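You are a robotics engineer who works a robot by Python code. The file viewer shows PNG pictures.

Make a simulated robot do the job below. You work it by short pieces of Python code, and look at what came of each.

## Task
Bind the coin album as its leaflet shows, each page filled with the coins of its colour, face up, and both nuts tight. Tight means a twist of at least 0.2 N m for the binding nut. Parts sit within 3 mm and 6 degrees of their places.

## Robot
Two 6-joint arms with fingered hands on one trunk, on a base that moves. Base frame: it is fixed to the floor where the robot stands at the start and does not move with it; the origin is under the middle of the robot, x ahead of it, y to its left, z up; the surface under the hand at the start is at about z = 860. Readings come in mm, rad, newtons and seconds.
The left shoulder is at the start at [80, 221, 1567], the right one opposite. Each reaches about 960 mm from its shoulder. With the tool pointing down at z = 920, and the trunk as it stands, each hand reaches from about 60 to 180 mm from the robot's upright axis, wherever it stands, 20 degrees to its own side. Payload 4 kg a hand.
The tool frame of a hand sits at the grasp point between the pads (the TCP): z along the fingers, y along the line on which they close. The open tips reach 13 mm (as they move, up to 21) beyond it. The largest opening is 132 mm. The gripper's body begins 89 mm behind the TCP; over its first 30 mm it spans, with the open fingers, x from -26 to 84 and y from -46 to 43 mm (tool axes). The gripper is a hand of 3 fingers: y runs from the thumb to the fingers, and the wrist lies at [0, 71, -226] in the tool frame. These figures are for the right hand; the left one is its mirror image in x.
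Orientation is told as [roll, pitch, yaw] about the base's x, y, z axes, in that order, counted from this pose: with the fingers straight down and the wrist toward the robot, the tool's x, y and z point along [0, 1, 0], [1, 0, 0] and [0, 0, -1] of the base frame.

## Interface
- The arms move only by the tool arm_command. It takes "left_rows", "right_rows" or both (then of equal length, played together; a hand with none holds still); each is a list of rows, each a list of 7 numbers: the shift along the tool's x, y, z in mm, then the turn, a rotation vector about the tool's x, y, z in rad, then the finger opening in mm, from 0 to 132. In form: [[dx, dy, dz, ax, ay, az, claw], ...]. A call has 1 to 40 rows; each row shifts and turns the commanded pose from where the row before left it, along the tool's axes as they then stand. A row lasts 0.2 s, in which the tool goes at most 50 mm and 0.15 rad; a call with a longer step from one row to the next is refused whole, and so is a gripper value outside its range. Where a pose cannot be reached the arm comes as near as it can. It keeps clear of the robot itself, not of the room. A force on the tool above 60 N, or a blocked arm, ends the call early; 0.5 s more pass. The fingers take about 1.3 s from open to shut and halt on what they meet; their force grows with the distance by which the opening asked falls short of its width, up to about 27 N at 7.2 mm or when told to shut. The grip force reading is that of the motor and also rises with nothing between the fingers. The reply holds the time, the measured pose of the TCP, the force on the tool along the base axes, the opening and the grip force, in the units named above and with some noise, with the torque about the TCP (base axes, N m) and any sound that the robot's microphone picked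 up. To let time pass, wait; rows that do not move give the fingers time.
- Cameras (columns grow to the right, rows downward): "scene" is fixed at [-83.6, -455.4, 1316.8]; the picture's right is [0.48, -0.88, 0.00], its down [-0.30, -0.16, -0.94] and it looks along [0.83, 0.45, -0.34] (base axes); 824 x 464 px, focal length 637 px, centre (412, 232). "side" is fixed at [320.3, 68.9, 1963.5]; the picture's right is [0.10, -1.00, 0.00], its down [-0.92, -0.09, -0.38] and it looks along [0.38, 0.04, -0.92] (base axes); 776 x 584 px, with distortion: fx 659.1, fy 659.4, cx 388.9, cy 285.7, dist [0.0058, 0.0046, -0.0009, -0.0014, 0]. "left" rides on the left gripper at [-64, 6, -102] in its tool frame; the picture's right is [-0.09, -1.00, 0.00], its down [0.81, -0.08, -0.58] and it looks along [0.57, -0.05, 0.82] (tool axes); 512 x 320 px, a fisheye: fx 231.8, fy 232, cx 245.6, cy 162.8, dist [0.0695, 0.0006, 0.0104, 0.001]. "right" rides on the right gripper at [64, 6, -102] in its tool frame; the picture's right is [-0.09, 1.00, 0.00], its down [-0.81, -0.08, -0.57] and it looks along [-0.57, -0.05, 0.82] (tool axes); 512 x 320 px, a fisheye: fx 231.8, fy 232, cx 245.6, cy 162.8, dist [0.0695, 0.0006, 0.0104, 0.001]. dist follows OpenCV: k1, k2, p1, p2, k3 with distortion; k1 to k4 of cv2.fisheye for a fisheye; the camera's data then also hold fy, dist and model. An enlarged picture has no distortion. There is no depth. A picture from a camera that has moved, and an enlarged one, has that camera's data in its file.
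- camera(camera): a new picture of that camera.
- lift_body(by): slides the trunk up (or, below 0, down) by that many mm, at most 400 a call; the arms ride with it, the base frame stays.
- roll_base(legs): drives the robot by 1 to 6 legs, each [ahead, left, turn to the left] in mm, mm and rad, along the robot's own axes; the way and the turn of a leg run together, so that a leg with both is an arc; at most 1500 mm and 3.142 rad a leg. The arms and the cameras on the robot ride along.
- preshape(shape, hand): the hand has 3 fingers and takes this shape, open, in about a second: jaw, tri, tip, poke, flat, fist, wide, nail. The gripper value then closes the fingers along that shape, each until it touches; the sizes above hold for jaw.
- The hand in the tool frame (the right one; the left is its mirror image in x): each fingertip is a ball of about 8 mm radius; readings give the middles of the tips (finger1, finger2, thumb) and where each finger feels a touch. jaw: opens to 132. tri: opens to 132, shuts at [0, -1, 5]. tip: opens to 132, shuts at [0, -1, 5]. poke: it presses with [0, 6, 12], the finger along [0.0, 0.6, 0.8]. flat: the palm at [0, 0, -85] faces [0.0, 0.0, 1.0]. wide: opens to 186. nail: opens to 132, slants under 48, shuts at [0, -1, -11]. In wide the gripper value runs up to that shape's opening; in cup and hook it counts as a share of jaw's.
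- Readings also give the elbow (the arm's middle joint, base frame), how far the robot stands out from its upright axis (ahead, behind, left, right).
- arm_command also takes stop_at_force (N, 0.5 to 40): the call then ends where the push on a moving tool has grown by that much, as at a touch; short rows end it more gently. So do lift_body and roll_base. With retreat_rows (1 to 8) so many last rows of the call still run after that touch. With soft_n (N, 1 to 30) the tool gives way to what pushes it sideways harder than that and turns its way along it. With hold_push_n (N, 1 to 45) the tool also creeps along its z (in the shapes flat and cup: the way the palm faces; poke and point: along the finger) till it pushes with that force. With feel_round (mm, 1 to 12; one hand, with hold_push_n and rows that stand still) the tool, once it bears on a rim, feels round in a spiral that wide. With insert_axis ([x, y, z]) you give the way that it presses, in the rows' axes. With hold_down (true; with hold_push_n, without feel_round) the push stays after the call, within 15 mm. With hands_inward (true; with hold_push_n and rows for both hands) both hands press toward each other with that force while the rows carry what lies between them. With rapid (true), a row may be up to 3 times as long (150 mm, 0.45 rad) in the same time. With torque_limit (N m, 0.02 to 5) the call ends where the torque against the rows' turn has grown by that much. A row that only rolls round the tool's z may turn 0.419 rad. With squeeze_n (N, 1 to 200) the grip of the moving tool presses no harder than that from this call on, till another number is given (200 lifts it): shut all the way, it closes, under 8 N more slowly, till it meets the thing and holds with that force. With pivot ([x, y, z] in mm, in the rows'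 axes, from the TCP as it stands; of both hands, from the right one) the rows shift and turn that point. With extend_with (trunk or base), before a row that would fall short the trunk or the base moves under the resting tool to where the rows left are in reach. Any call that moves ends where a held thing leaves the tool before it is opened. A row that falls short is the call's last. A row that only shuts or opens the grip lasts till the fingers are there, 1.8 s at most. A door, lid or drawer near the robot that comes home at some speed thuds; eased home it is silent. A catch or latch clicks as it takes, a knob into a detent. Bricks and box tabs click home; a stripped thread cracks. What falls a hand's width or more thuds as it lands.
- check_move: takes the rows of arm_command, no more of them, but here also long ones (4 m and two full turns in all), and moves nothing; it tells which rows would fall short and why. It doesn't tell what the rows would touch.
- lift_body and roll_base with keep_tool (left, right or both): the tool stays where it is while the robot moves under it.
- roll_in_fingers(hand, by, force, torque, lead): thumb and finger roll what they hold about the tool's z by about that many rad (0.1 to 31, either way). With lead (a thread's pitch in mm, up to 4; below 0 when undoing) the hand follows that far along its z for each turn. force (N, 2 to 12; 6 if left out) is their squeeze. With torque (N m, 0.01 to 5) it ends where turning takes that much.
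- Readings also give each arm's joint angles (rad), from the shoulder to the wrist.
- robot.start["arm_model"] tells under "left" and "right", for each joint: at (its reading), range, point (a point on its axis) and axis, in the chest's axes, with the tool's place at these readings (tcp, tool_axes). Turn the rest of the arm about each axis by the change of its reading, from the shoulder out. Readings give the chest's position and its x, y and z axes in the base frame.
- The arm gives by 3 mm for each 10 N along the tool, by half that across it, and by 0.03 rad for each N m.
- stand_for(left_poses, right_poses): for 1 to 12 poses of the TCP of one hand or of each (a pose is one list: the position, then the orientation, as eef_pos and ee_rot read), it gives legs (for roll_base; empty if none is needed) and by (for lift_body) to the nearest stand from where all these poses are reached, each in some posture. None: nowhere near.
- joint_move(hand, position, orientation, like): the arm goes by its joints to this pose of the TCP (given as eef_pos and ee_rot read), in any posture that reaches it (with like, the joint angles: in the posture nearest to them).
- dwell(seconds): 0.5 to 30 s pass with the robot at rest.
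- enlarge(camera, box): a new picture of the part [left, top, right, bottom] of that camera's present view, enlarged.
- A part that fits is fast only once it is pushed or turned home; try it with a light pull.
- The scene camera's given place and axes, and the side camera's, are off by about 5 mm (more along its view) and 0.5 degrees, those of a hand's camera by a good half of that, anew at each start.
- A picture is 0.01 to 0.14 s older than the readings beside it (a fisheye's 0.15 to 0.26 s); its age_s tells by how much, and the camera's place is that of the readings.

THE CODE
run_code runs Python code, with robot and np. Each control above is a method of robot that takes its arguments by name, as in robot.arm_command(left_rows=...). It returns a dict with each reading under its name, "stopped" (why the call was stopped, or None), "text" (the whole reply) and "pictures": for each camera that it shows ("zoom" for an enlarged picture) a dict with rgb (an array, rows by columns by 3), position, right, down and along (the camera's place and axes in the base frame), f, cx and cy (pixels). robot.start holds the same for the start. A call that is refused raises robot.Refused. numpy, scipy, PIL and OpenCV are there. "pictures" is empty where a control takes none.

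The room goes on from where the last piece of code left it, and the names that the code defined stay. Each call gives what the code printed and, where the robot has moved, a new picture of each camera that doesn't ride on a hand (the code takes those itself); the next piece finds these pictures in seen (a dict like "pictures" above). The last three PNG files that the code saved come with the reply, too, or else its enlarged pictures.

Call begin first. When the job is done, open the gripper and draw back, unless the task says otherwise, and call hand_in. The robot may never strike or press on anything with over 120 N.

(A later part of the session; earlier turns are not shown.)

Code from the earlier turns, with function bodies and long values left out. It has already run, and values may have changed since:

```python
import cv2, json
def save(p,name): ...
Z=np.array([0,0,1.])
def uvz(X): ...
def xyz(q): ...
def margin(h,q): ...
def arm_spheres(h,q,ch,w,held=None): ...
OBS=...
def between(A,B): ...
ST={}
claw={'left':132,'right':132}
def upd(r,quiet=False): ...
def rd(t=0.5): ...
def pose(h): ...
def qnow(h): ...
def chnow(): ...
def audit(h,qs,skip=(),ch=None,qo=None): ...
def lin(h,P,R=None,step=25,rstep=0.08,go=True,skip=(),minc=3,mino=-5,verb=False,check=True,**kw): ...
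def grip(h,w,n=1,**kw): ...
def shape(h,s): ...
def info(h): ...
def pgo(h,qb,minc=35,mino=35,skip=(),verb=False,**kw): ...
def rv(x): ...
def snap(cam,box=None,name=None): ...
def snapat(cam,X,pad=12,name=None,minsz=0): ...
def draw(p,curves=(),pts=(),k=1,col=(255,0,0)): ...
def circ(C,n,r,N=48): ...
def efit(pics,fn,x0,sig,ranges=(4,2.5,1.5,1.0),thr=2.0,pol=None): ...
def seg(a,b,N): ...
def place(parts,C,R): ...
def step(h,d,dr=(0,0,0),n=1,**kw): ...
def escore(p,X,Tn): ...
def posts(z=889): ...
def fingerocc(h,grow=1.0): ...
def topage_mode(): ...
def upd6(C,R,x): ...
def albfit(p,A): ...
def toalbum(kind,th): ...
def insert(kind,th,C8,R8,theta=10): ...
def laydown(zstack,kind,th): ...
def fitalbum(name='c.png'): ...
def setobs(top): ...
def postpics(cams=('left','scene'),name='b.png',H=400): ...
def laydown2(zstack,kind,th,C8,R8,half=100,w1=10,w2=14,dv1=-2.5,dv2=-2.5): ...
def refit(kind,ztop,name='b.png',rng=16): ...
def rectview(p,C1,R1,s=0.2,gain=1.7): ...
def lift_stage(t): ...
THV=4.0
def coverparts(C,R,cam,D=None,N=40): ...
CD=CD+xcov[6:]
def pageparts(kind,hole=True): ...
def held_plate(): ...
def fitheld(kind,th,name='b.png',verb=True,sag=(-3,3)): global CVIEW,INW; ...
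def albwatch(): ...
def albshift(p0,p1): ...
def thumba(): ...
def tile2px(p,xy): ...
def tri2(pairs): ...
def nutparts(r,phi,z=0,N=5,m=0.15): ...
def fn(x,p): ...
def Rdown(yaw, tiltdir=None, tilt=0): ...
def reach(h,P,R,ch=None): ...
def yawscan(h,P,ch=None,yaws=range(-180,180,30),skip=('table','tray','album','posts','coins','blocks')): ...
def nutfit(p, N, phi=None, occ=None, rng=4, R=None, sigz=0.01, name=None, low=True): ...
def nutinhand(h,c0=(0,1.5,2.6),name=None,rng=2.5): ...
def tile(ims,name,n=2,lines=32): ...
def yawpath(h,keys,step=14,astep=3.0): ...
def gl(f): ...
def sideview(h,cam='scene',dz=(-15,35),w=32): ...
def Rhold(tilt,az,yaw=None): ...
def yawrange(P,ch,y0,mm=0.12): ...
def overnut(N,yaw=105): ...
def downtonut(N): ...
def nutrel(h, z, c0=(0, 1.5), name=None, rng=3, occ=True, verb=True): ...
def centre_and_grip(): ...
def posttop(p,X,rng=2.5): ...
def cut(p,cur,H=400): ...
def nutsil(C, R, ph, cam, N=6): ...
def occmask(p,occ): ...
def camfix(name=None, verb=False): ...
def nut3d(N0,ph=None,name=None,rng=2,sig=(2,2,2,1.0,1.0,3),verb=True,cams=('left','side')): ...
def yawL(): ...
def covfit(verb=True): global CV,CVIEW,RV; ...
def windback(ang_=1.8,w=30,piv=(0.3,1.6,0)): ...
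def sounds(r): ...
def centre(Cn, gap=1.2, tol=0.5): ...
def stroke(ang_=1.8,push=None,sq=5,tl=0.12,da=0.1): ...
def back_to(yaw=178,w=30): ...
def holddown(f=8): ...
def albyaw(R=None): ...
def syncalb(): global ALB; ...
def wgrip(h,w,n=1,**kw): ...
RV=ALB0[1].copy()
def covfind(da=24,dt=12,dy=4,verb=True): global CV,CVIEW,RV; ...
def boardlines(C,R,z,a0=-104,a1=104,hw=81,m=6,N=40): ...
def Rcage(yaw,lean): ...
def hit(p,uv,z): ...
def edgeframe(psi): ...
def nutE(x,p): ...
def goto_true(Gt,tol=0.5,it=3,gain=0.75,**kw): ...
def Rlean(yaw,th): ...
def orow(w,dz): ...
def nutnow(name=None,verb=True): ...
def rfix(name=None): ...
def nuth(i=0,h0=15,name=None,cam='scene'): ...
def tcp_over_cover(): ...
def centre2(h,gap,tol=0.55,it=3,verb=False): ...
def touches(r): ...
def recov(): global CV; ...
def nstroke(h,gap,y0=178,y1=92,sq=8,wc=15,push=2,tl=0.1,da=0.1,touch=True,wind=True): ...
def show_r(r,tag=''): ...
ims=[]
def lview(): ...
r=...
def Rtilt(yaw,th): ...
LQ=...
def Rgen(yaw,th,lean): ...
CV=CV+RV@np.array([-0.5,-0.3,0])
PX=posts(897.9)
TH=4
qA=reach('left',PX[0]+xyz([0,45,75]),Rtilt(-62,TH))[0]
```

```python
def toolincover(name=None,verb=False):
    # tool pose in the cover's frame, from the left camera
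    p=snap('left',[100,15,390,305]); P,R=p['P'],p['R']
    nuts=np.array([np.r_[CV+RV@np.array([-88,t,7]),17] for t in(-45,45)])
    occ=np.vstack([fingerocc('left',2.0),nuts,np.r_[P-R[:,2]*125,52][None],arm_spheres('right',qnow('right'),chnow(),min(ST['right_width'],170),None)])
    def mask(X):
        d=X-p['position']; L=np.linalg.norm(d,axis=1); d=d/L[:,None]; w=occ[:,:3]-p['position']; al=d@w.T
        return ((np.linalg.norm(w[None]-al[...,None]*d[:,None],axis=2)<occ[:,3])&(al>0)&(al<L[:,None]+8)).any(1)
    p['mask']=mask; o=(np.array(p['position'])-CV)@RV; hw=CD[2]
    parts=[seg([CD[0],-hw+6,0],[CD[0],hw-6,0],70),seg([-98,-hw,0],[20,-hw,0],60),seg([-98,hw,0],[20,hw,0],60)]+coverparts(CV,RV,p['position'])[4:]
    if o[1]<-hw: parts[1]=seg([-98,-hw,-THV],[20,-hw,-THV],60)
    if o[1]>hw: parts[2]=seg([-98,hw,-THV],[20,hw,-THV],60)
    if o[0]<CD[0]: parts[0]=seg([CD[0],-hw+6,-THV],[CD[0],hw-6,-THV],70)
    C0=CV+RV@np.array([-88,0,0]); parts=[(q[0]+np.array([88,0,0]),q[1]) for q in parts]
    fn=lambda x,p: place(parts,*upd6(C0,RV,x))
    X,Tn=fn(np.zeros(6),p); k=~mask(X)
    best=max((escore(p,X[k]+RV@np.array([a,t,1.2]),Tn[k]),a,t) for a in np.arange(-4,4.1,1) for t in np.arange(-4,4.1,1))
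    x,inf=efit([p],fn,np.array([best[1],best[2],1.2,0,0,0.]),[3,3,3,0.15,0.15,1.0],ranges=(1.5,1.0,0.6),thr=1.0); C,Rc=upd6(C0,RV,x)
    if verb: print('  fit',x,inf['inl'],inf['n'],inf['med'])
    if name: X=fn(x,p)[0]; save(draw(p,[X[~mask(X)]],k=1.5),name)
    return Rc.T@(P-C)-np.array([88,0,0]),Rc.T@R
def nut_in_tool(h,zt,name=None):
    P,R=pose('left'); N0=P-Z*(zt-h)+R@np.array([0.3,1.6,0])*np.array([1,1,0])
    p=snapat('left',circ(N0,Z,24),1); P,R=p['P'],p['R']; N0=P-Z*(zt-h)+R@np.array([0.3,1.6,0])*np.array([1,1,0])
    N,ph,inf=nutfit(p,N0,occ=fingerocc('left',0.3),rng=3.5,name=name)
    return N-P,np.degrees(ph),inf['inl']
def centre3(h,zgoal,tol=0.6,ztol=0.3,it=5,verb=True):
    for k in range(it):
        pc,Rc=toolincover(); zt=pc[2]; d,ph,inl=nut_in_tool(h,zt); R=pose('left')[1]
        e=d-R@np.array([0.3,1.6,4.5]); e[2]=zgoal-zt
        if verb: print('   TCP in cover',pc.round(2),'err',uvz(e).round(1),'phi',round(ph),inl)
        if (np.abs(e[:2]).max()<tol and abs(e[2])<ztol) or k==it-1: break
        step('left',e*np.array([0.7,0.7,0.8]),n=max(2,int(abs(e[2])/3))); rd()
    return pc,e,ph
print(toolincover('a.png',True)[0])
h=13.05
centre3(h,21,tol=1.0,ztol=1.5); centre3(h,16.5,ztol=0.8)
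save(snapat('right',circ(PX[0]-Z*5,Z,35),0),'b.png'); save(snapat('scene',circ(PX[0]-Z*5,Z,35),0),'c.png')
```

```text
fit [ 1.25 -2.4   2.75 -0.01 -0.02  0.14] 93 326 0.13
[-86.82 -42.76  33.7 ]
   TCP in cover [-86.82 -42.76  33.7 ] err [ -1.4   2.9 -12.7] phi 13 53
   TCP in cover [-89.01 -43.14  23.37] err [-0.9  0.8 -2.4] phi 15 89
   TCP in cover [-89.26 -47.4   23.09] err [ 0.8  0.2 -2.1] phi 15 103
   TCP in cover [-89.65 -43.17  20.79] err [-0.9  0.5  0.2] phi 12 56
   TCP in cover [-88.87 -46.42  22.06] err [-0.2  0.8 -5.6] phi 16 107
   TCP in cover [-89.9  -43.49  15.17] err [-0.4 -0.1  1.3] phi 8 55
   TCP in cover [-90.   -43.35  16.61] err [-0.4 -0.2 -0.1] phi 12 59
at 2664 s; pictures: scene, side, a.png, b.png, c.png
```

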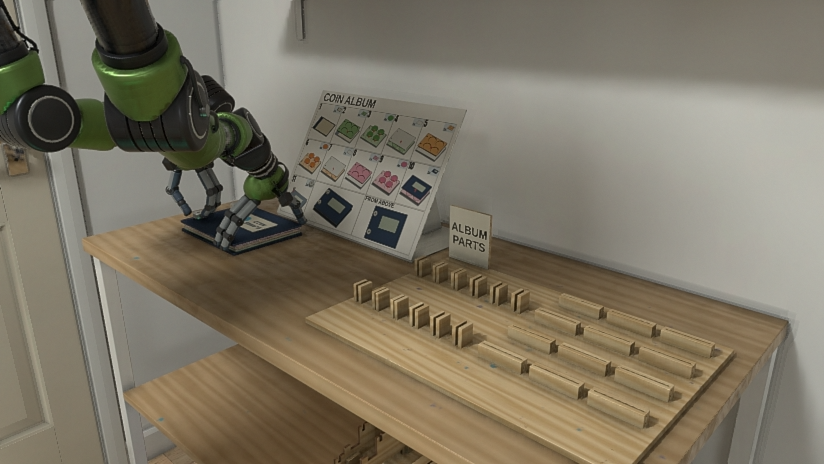

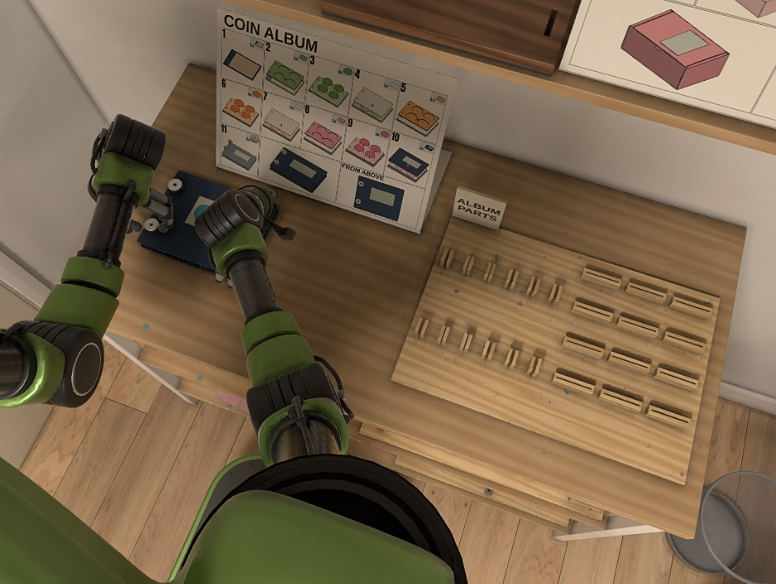

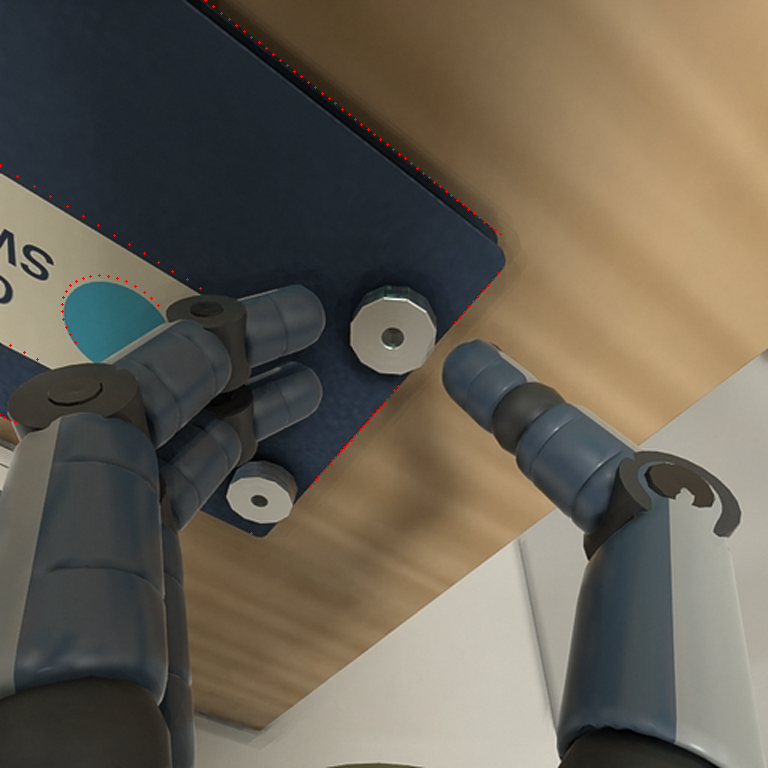

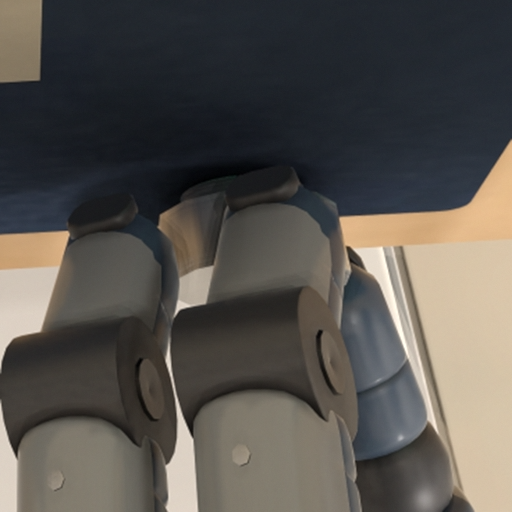

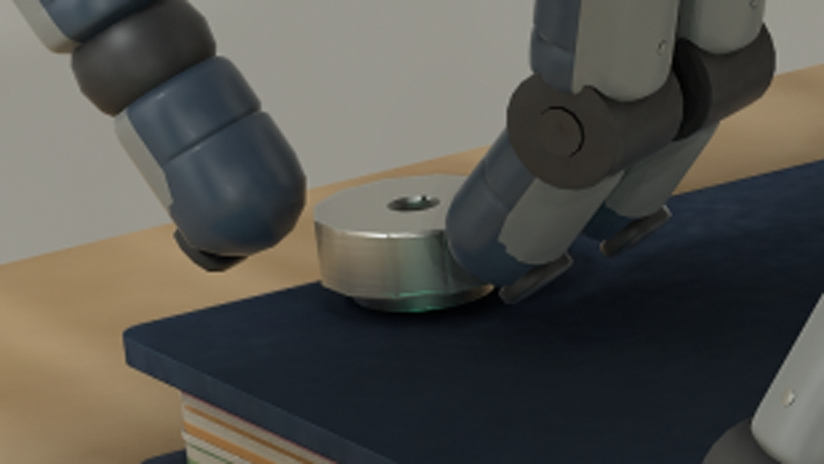

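```python
ZB=1.4
def centre3(h,zgoal,tol=0.6,ztol=0.3,it=6,verb=True):
    for k in range(it):
        zt=pose('left')[0][2]-882.9-ZB; d,ph,inl=nut_in_tool(h,zt); R=pose('left')[1]
        e=d-R@np.array([0.3,1.6,4.5]); e[2]=zgoal-zt
        if verb: print('   zt',zt.round(2),'err',uvz(e).round(1),'phi',round(ph),inl)
        if (np.abs(e[:2]).max()<tol and abs(e[2])<ztol) or k==it-1: break
        step('left',e*np.array([0.7,0.7,0.8]),n=max(2,int(abs(e[2])/3))); rd()
    return zt,e,ph
centre3(h,15.8,ztol=0.6)
grip('left',25); rd()
for k in range(8):
    r=step('left',-Z*0.45,n=1); t=r.get('left_touch'); rd(); print(k,(pose('left')[0][2]-882.9-ZB).round(2),ST['left_mean force'],t)
    if ST['left_mean force'][2]>0.8 or (t and any(x and x[2]>10 for x in t)): break
save(snapat('right',circ(PX[0]-Z*5,Z,35),0),'b.png'); save(snapat('scene',circ(PX[0]-Z*5,Z,35),0),'c.png')
r=step('left',Z*1.2,n=1); rd(); print((pose('left')[0][2]-882.9-ZB).round(2),ST['left_mean force'])
```

```text
zt 17.6 err [ 0.1  0.  -1.8] phi 15 103
   zt 16.1 err [-0.3 -0.3 -0.3] phi 14 88
0 16.0 [0.05, 0.05, -0.52] None
1 16.0 [-0.16, 0.11, -0.16] None
2 15.2 [-0.03, -0.11, -0.17] None
3 15.2 [-0.31, 0.06, -0.06] None
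4 14.2 [0.1, 0.34, -0.01] None
5 14.3 [0.06, -0.11, 0.12] None
6 14.3 [-0.11, 0.49, 0.14] None
7 13.1 [-0.11, -0.03, -0.24] None
13.3 [0.08, -0.18, 0.28]
at 2675 s; pictures: scene, side, b.png, c.png
```

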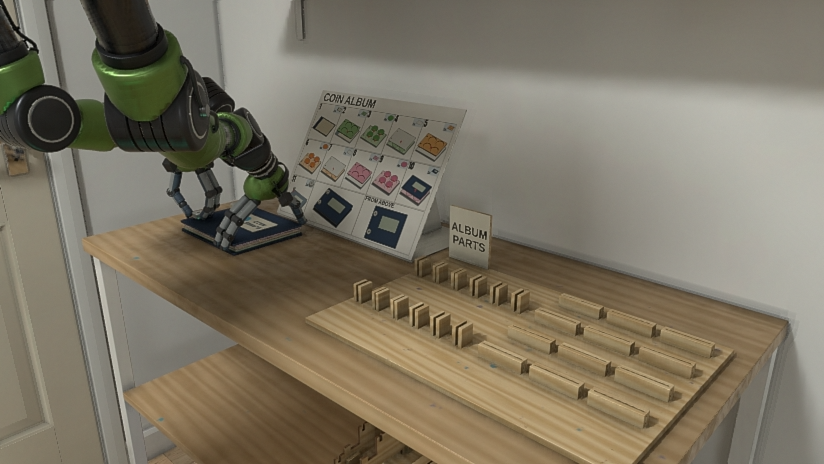

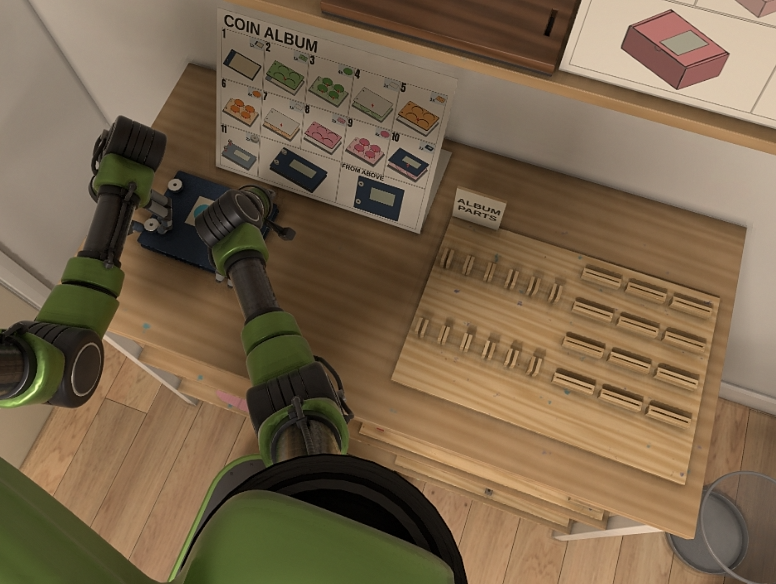

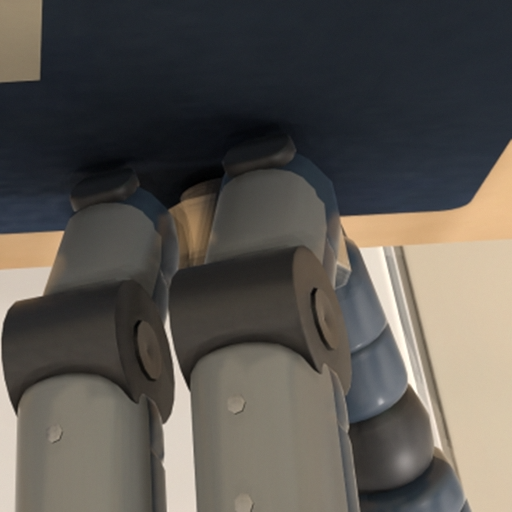

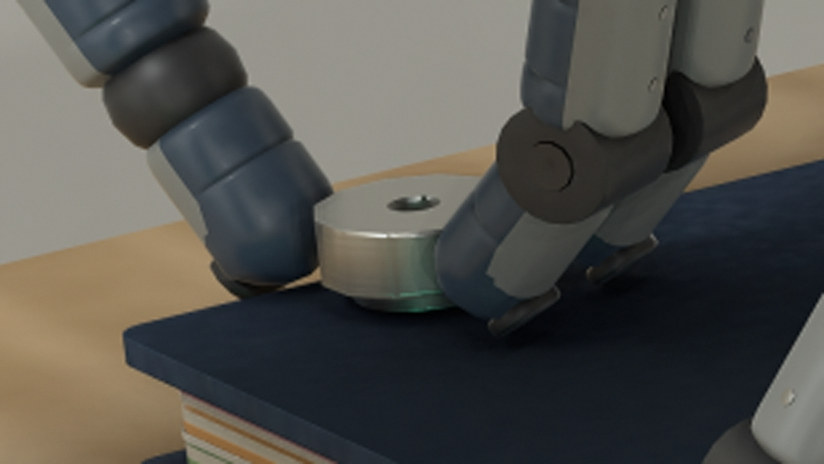

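```python
def ztn(): return round(float(pose('left')[0][2]-882.9-ZB),2)
for k in range(8):
    r=step('left',-Z*0.45,n=1); t=r.get('left_touch'); rd(); print(k,ztn(),ST['left_mean force'],t)
    if ST['left_mean force'][2]>0.8 or (t and any(x and x[2]>10 for x in t)): break
save(snapat('scene',circ(PX[0]-Z*5,Z,35),0),'c.png')
r=step('left',Z*1.5,n=1); rd(); print(ztn(),ST['left_mean force'],r.get('left_touch'))
```

```text
0 13.4 [0.26, 0.13, -0.08] None
1 13.4 [0.13, 0.14, -0.29] None
2 12.6 [-0.33, -0.13, 0.14] None
3 12.7 [-0.2, 0.53, 0.22] None
4 12.7 [-0.04, -0.53, 0.88] None
13.2 [0.37, 0.24, -0.07] None
at 2681 s; pictures: scene, side, c.png
```

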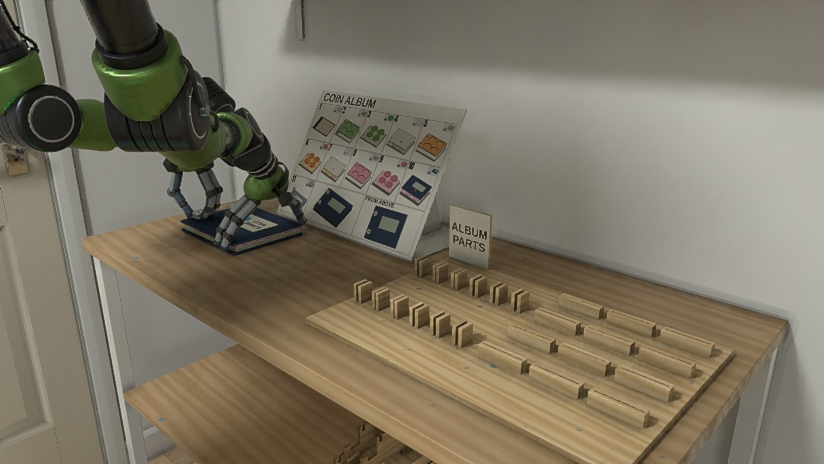

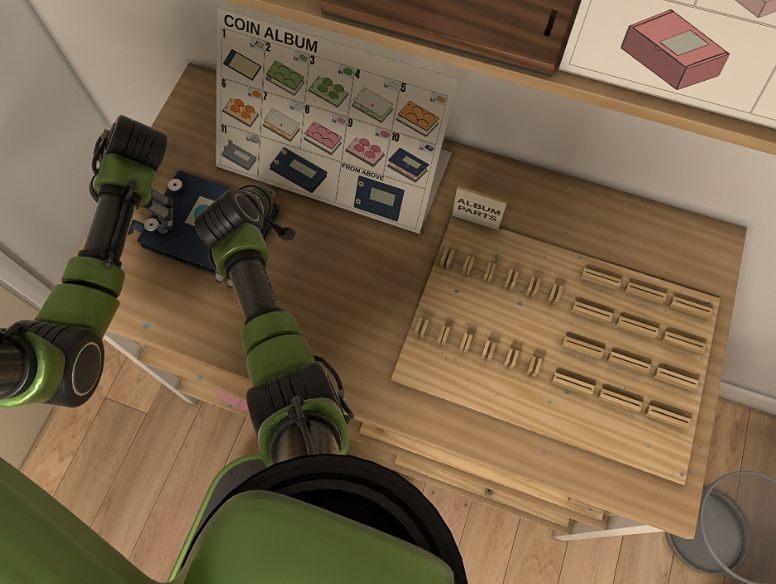

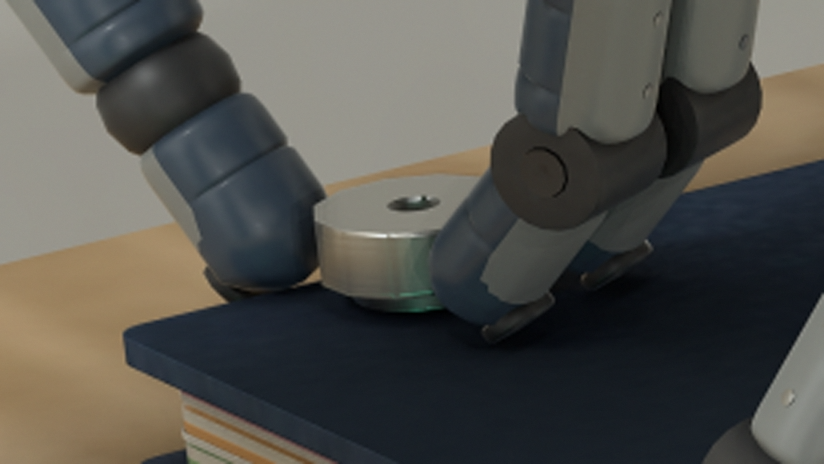

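```python
centre3(h,13.4,tol=0.8,ztol=0.35)
for wc,sq in ((17,6),(13,10),(10,14)):
    r=upd(robot.arm_command(left_rows=[[0,0,0,0,0,0,wc]]*3,squeeze_n=sq)); claw['left']=wc; show_r(r,(wc,sq)); print('    ',r['left_fingertips'])
    if r['left_width']<15: break
    r=upd(robot.arm_command(left_rows=[[0,0,0,0,0,0,wc]]*2)); show_r(r,'  ')
    if r['left_width']<15: break
save(snap('left',[190,110,310,230]),'a.png'); save(snapat('scene',circ(PX[0]-Z*5,Z,35),0),'c.png')
if r['left_width']<15: grip('left',28)
```

```text
zt 13.2 err [-1.   0.6  0.2] phi 10 60
   zt 13.5 err [ 0.3  0.3 -0.1] phi 20 52
(17, 6) t 2683.2 w 20.0 gf 5.3 F [1.4, 0.5, 0.9] T [0.04, -0.02, 0.03] z 897.8 [3.5, 4.7, 4.1] RF [-0.2, 1.1, 0.2]  []
     [[-11.2, 15.5, 3.2], [11.9, 16.4, 4.9], [0.2, -17.3, 2.9]]
   t 2683.7 w 20.0 gf 5.8 F [0.7, 0.0, 0.4] T [0.01, 0.0, 0.03] z 897.8 [3.9, 5.0, 3.8] RF [0.6, 0.0, 0.4]  []
(13, 10) t 2684.5 w 18.1 gf 9.7 F [-0.1, 0.9, 0.2] T [-0.01, -0.01, 0.06] z 897.9 [4.2, 5.4, 4.4] RF [1.0, 0.9, 0.4]  []
     [[-11.2, 15.5, 3.2], [12.0, 15.4, 4.7], [0.2, -17.3, 2.9]]
   t 2685.0 w 18.1 gf 9.0 F [1.0, 0.3, 0.0] T [-0.03, -0.03, 0.0] z 897.9 [4.5, 4.9, 3.9] RF [-0.7, -0.5, -0.8]  []
(10, 14) t 2685.8 w 18.6 gf 13.7 F [0.9, 0.7, 0.2] T [0.01, 0.0, 0.02] z 897.7 [3.5, 5.2, 3.2] RF [-0.1, 0.3, -0.2]  []
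     [[-11.2, 15.5, 3.2], [12.0, 15.4, 4.7], [0.3, -16.5, 3.0]]
   t 2686.3 w 18.6 gf 13.6 F [0.3, 0.4, -1.1] T [0.0, -0.02, 0.05] z 897.7 [3.6, 4.3, 4.0] RF [-0.1, -0.8, 0.0]  []
at 2686 s; pictures: scene, side, a.png, c.png
```

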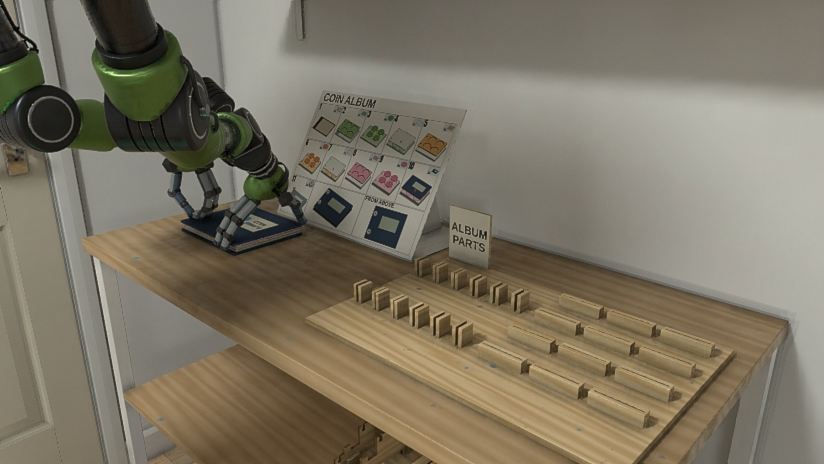

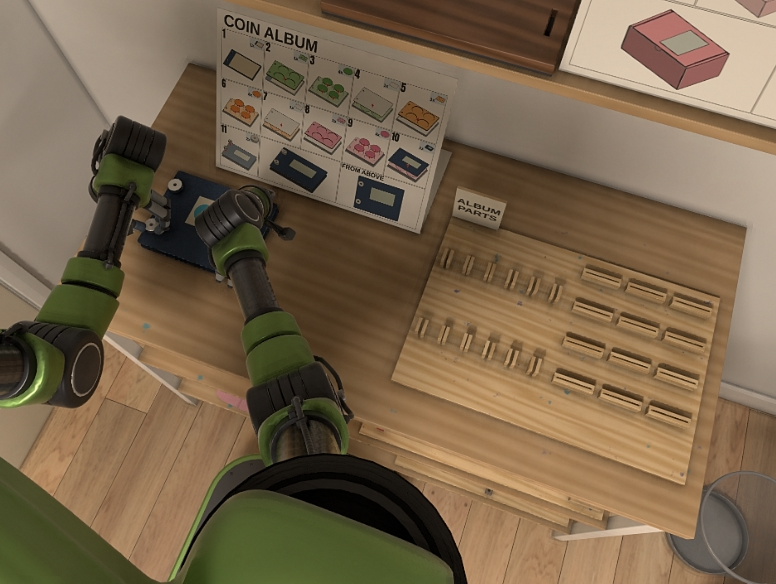

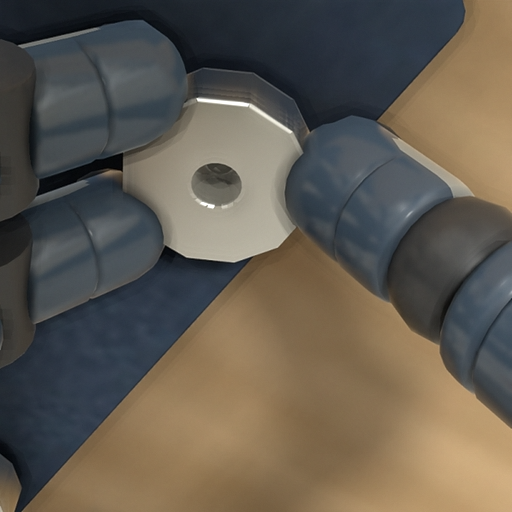

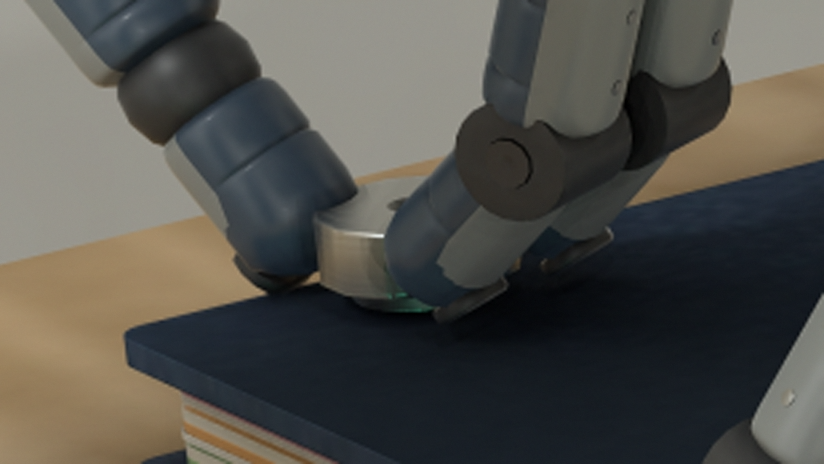

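```python
PIV3=[0.3,1.5,4.5]
def yawS(): return (yawL()+180)%360-180
def turn(a,n,w,**kw):
    ax=pose('left')[1].T@(-Z)
    r=upd(robot.arm_command(left_rows=[[0,0,0,*map(float,ax*a/n),w]]*n,pivot=PIV3,**kw)); claw['left']=w; return r
r=upd(robot.arm_command(left_rows=[[0,0,0,0,0,0,11]]*2,squeeze_n=10)); show_r(r)
for k in range(3):
    r=turn(0.3,4,11,torque_limit=0.12); show_r(r,round(yawS()))
    if r['stopped'] or r['left_width']<15: break
save(snapat('scene',circ(PX[0]-Z*5,Z,35),0),'c.png')
grip('left',30); rd(); print(ztn(),ST['left_mean force'])
```

```text
t 2686.9 w 18.2 gf 10.5 F [0.6, -0.2, -0.9] T [0.01, 0.01, 0.03] z 897.9 [3.5, 5.0, 4.6] RF [0.3, -0.9, 0.8]  []
-79 t 2688.2 w 18.2 gf 10.0 F [-0.2, -0.1, -0.1] T [0.01, 0.03, 0.0] z 898.5 [3.9, 5.4, 4.0] RF [0.3, -0.2, 0.4]  []
-96 t 2689.3 w 18.2 gf 10.1 F [2.5, 0.9, 0.3] T [0.01, -0.01, 0.0] z 898.4 [4.2, 4.5, 3.6] RF [-0.5, 0.4, -0.1]  []
-113 t 2690.8 w 16.1 gf 6.8 F [-1.8, 0.7, 0.4] T [-0.01, 0.01, 0.0] z 898.6 [4.6, 4.4, 2.4] RF [0.2, 0.4, 0.3]  []
14.2 [-0.04, -0.09, 0.08]
at 2693 s; pictures: scene, side, c.png
```

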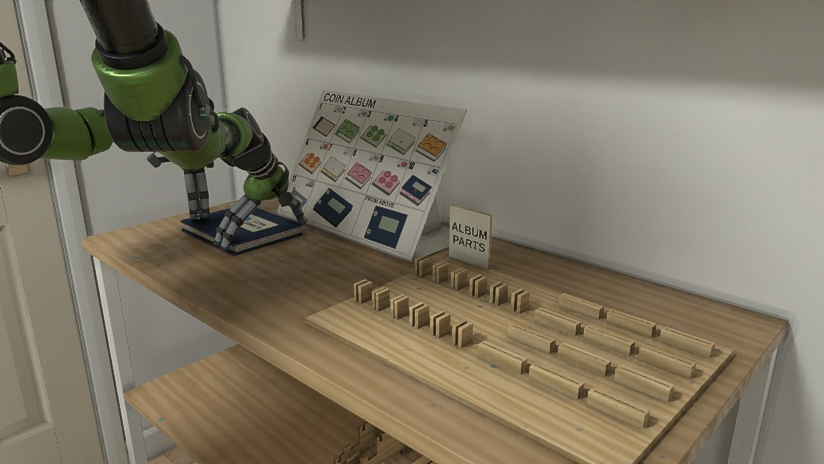

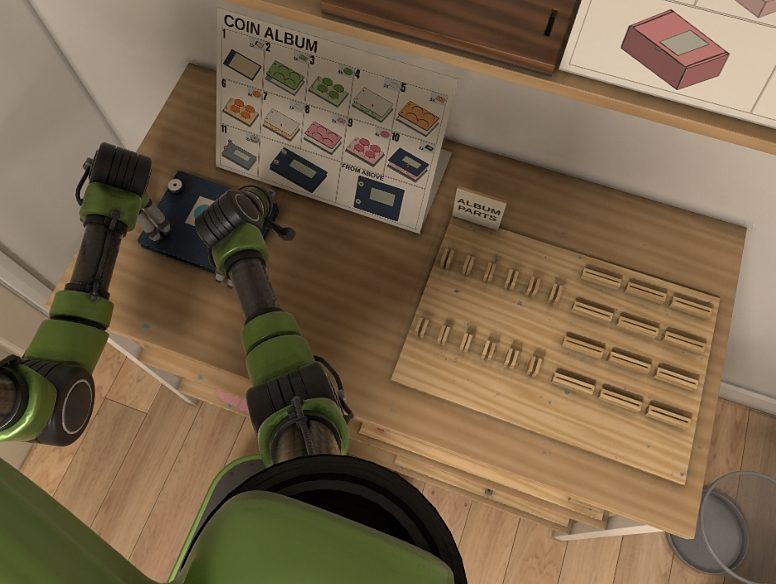

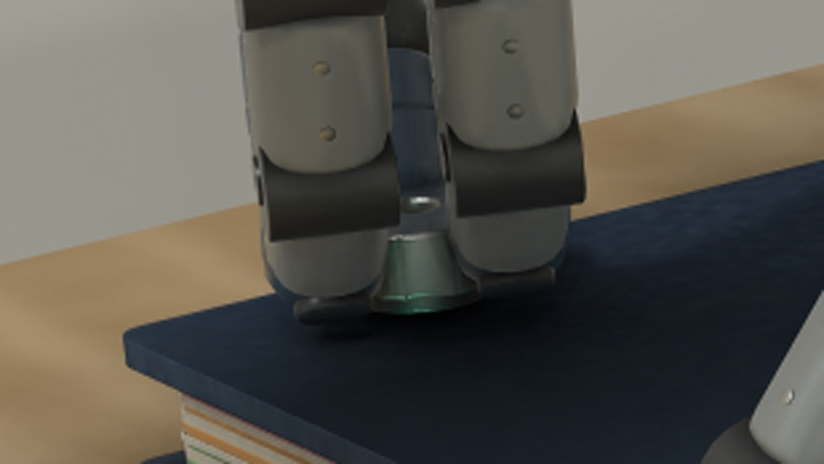

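```python
wgrip('right',179,2)
def rewind(y0=-62):
    grip('left',30); step('left',Z*1.0,n=1); a=np.radians(yawS()-y0); r=turn(a,max(2,int(np.ceil(abs(a)/0.13))),30); rd()
def stroke3(h,sq=10,wc=11,parts=(0.3,0.3,0.25),tl=0.1,zg=13.4,verb=False):
    zt,e,ph=centre3(h,zg,tol=0.8,ztol=0.35,verb=verb); print('start zt',round(zt,2),'err',uvz(e).round(1),'phi',round(ph),'yaw',round(yawS()))
    r=upd(robot.arm_command(left_rows=[[0,0,0,0,0,0,17]]*2,squeeze_n=6)); 
    r=upd(robot.arm_command(left_rows=[[0,0,0,0,0,0,wc]]*2,squeeze_n=sq)); claw['left']=wc; show_r(r,'grip')
    if r['left_width']<15.5: return 'soft'
    for a in parts:
        r=turn(a,4,wc,torque_limit=tl); show_r(r,round(yawS()))
        if r['stopped']: return 'stopped'
        if r['left_width']<15: return 'soft'
        if r['left_wrist_torque'][2]>0.09: return 'torque'
    return 'ok'
h=12.9
for k in range(3):
    rewind(); s=stroke3(h); print(s); h-=0.135
    if s!='ok': break
if s in('ok','soft'): grip('left',30)
save(snapat('scene',circ(PX[0]-Z*5,Z,35),0),'c.png')
```

```text
start zt 13.0 err [-0.1  0.1  0.4] phi 19 yaw -62
grip t 2704.4 w 14.9 gf 10.0 F [-0.2, 1.3, 1.0] T [0.02, -0.01, 0.01] z 897.3 [3.5, 4.0, 3.0] RF [0.2, -0.2, 0.1]  []
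soft
at 2706 s; pictures: scene, side, c.png
```

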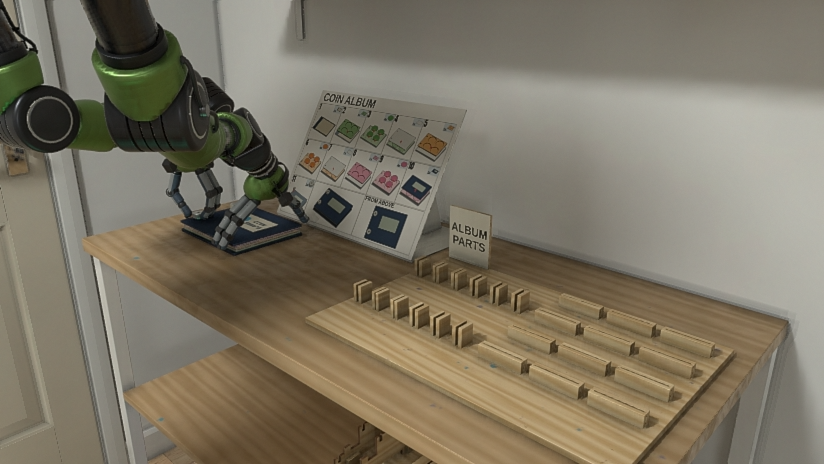

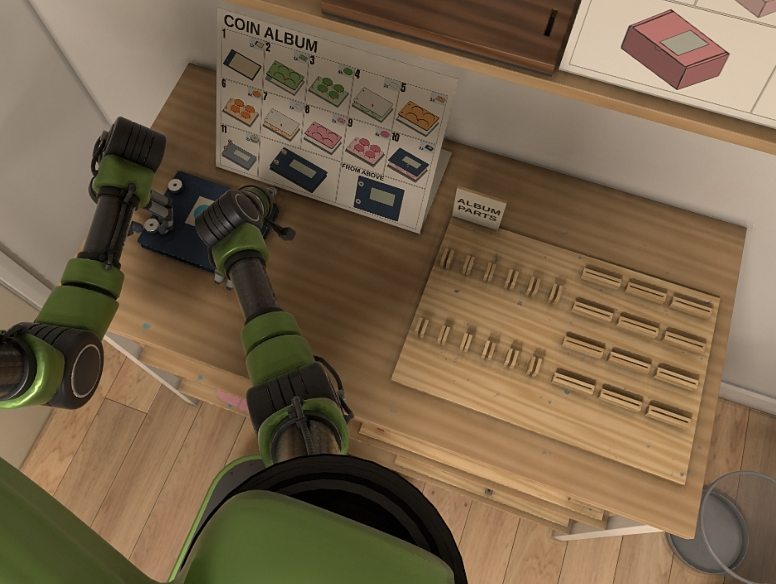

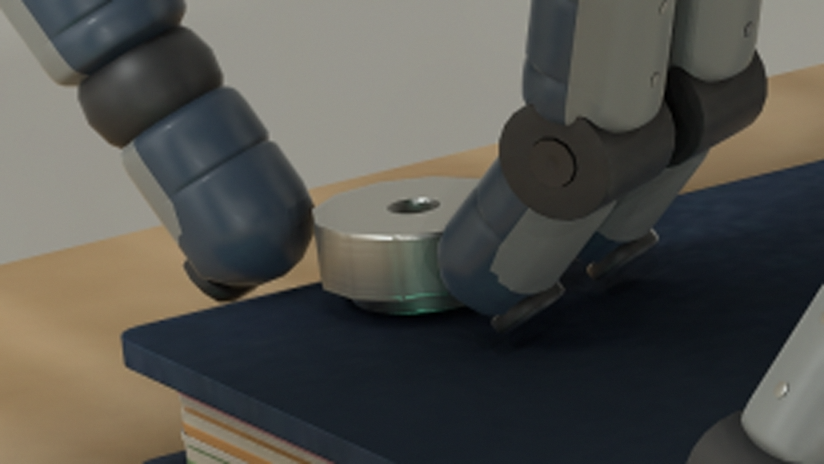

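```python
def stroke3(h,sq=10,wc=11,parts=(0.34,0.34),tl=0.1,zg=13.8,verb=False):
    zt,e,ph=centre3(h,zg,tol=0.9,ztol=0.36,verb=verb,it=7); print('start zt',round(zt,2),'err',uvz(e).round(1),'phi',round(ph),'yaw',round(yawS()))
    r=upd(robot.arm_command(left_rows=[[0,0,0,0,0,0,17]]*2,squeeze_n=6)); 
    r=upd(robot.arm_command(left_rows=[[0,0,0,0,0,0,wc]]*2,squeeze_n=sq)); claw['left']=wc; show_r(r,'grip')
    if r['left_width']<15.5: return 'soft'
    for a in parts:
        r=turn(a,4,wc,torque_limit=tl); show_r(r,round(yawS()))
        if r['stopped']: return 'stopped'
        if r['left_width']<15: return 'soft'
        if r['left_wrist_torque'][2]>0.09: return 'torque'
    return 'ok'
h=12.9
for k in range(4):
    rewind(-72); s=stroke3(h); print(s); h-=0.108
    if s!='ok': break
if s in('ok','soft'): grip('left',30)
save(snapat('scene',circ(PX[0]-Z*5,Z,35),0),'c.png')
```

```text
start zt 13.6 err [ 0.4 -0.2  0.2] phi 22 yaw -73
grip t 2715.9 w 16.5 gf 10.1 F [0.3, 1.1, 0.4] T [0.01, 0.0, 0.0] z 898.1 [4.0, 3.8, 3.4] RF [-0.2, 0.3, -0.3]  []
-92 t 2717.4 w 16.4 gf 9.9 F [0.4, 1.0, 0.0] T [-0.03, 0.02, 0.01] z 899.4 [3.4, 4.4, 3.4] RF [0.0, 0.8, 0.4]  []
-111 t 2718.9 w 16.4 gf 10.0 F [2.3, 1.0, -0.8] T [-0.01, 0.0, 0.02] z 898.5 [4.7, 4.5, 3.1] RF [0.9, -0.4, 0.5]  []
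ok
start zt 13.6 err [-0.2 -0.1  0.2] phi 1 yaw -72
grip t 2727.1 w 14.0 gf 7.5 F [0.4, -0.5, 1.0] T [-0.01, 0.02, -0.01] z 897.8 [4.0, 3.4, 2.3] RF [0.9, 0.3, -0.1]  []
soft
at 2728 s; pictures: scene, side, c.png
```

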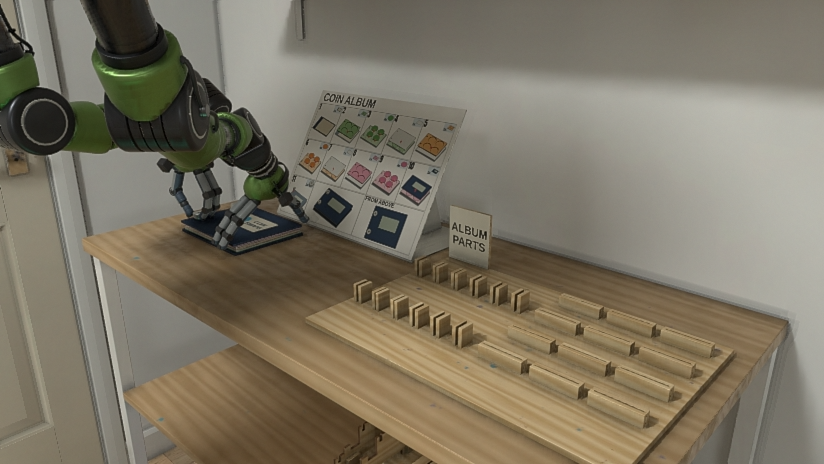

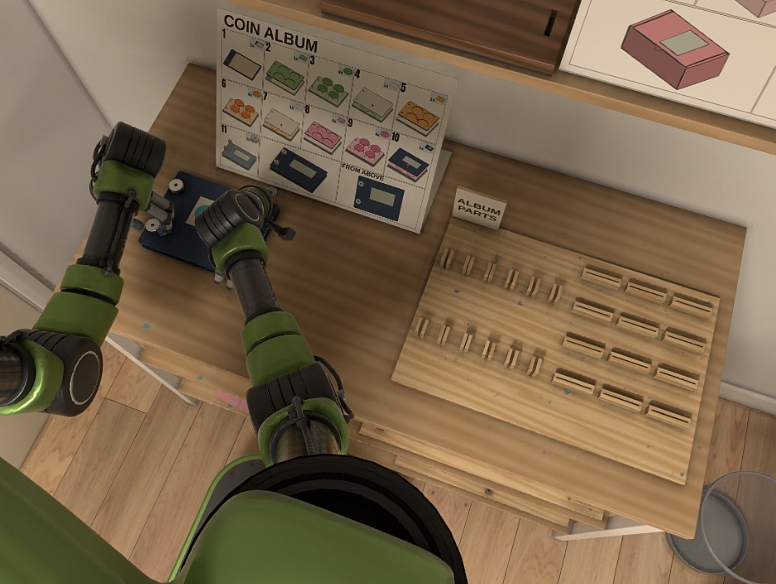

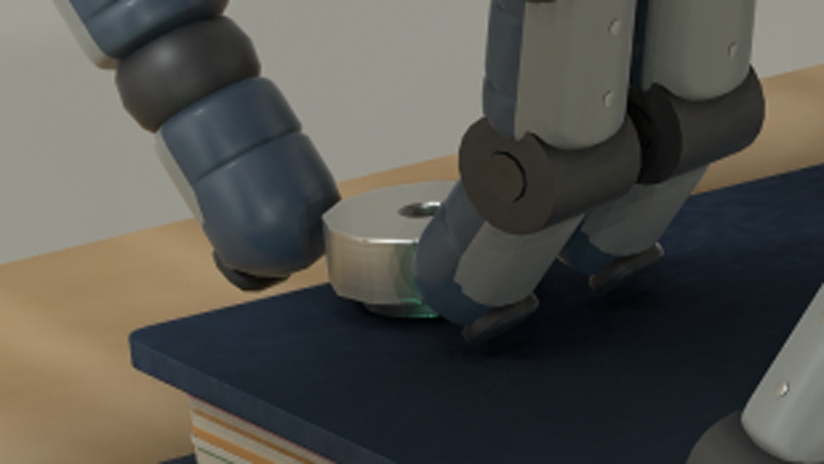

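```python
def gtest(tag,name=None):
    for wc,sq,n in ((22,6,2),(17,6,2),(17,6,2),(12,10,2),(12,10,2),(12,10,2)):
        r=upd(robot.arm_command(left_rows=[[0,0,0,0,0,0,wc]]*n,squeeze_n=sq)); claw['left']=wc
        print(tag,wc,'t',r['t'],'w',r['left_width'],'gf',r['left_gripper_force'],'F',r['left_contact_force'],r.get('left_touch'),np.array(r['left_fingertips'])[:,1:].ravel())
    ims=[snap('left',[190,110,310,230])['rgb'],cv2.resize(snapat('scene',circ(PX[0]-Z*5,Z,28),0)['rgb'],(909,512))]
    if name: save(np.hstack(ims),name)
    grip('left',30)
h=12.78
print(centre3(h,13.8,tol=0.6,ztol=0.4)); gtest('A','a.png')
print(centre3(h,14.8,tol=0.6,ztol=0.4)); gtest('B','b.png')
```

```text
zt 13.5 err [ 0.2 -1.7  0.3] phi 23 96
   zt 13.2 err [-0.3 -0.6  0.6] phi 22 81
   zt 13.9 err [ 0.1 -0.2 -0.1] phi 27 58
(np.float64(13.900000000000068), array([ 0.04, -0.23, -0.1 ]), np.float64(27.119744784282766))
A 22 t 2732.3 w 20.6 gf 0.1 F [0.2, 0.8, -0.4] None [ 18.9   5.9  19.3   5.9 -19.9   4.1]
A 17 t 2733.1 w 16.3 gf 0.0 F [0.7, 0.5, 1.5] None [ 17.    4.9  16.9   5.5 -17.5   3.7]
A 17 t 2733.5 w 16.3 gf 0.1 F [0.1, 0.6, -0.2] None [ 17.    4.9  16.9   5.5 -17.5   3.7]
A 12 t 2734.7 w 15.1 gf 10.4 F [0.5, 1.6, 0.0] [[-7.9, 10.0, 5.0], [9.9, 11.2, 4.3], [0.1, -10.0, 3.7]] [ 13.    4.5  12.9   5.4 -15.2   3.3]
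A 12 t 2735.3 w 14.0 gf 8.4 F [-0.3, 2.3, 0.3] [[-9.2, 10.2, 3.3], [8.6, 11.3, 5.6], [-0.6, -10.1, 3.5]] [ 13.    4.5  12.9   5.4 -15.2   3.3]
A 12 t 2736.2 w 14.1 gf 8.8 F [0.3, 1.1, 0.1] [[-9.6, 9.9, 5.7], [8.9, 11.3, 5.0], [0.4, -10.2, 4.1]] [ 11.7   3.7  12.9   5.4 -15.2   3.3]
   zt 13.9 err [ 0.  -0.3  0.9] phi 20 60
   zt 13.9 err [-0.  -0.4  0.9] phi 25 70
   zt 16.5 err [ 0.   0.3 -1.7] phi 23 97
   zt 14.8 err [ 0.5 -0.3 -0. ] phi 23 106
(np.float64(14.800000000000045), array([ 0.41, -0.39, -0.  ]), np.float64(22.562510030007946))
B 22 t 2742.0 w 22.1 gf 4.9 F [-0.5, 1.9, 0.0] [[-6.4, 13.3, 4.4], [7.3, 12.8, 5.0], [-0.5, -9.3, 4.5]] [ 18.3   4.6  18.    4.2 -17.2   3. ]
B 17 t 2742.9 w 18.4 gf 5.8 F [0.0, 1.7, 0.4] [[-6.7, 11.8, 3.8], [8.7, 12.0, 3.9], [-0.1, -10.2, 4.0]] [ 16.    3.7  16.4   4.3 -14.7   2.9]
B 17 t 2743.9 w 15.9 gf 1.3 F [-0.5, 0.4, -0.2] [None, [8.4, 11.7, 4.4], [0.6, -9.3, 3.7]] [ 15.6   4.8  16.    5.3 -14.7   2.9]
B 12 t 2744.9 w 15.3 gf 6.9 F [0.2, 1.4, -0.9] [[-7.9, 10.6, 4.2], [9.0, 11.7, 3.9], [0.7, -9.7, 3.0]] [ 13.8   4.4  14.7   3.3 -12.5   1.9]
B 12 t 2745.4 w 14.7 gf 7.4 F [-1.0, 1.0, -0.6] [[-7.9, 10.8, 3.7], [9.0, 10.7, 3.7], [-0.2, -9.1, 2.3]] [ 13.7   4.9  14.7   3.3 -12.5   1.9]
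B 12 t 2745.9 w 14.7 gf 6.7 F [-0.1, 0.7, 0.7] [[-7.6, 10.8, 3.8], [9.1, 11.0, 3.5], [0.4, -9.4, 3.5]] [ 13.7   4.9  14.7   3.3 -12.5   1.9]
at 2747 s; pictures: scene, side, a.png, b.png
```

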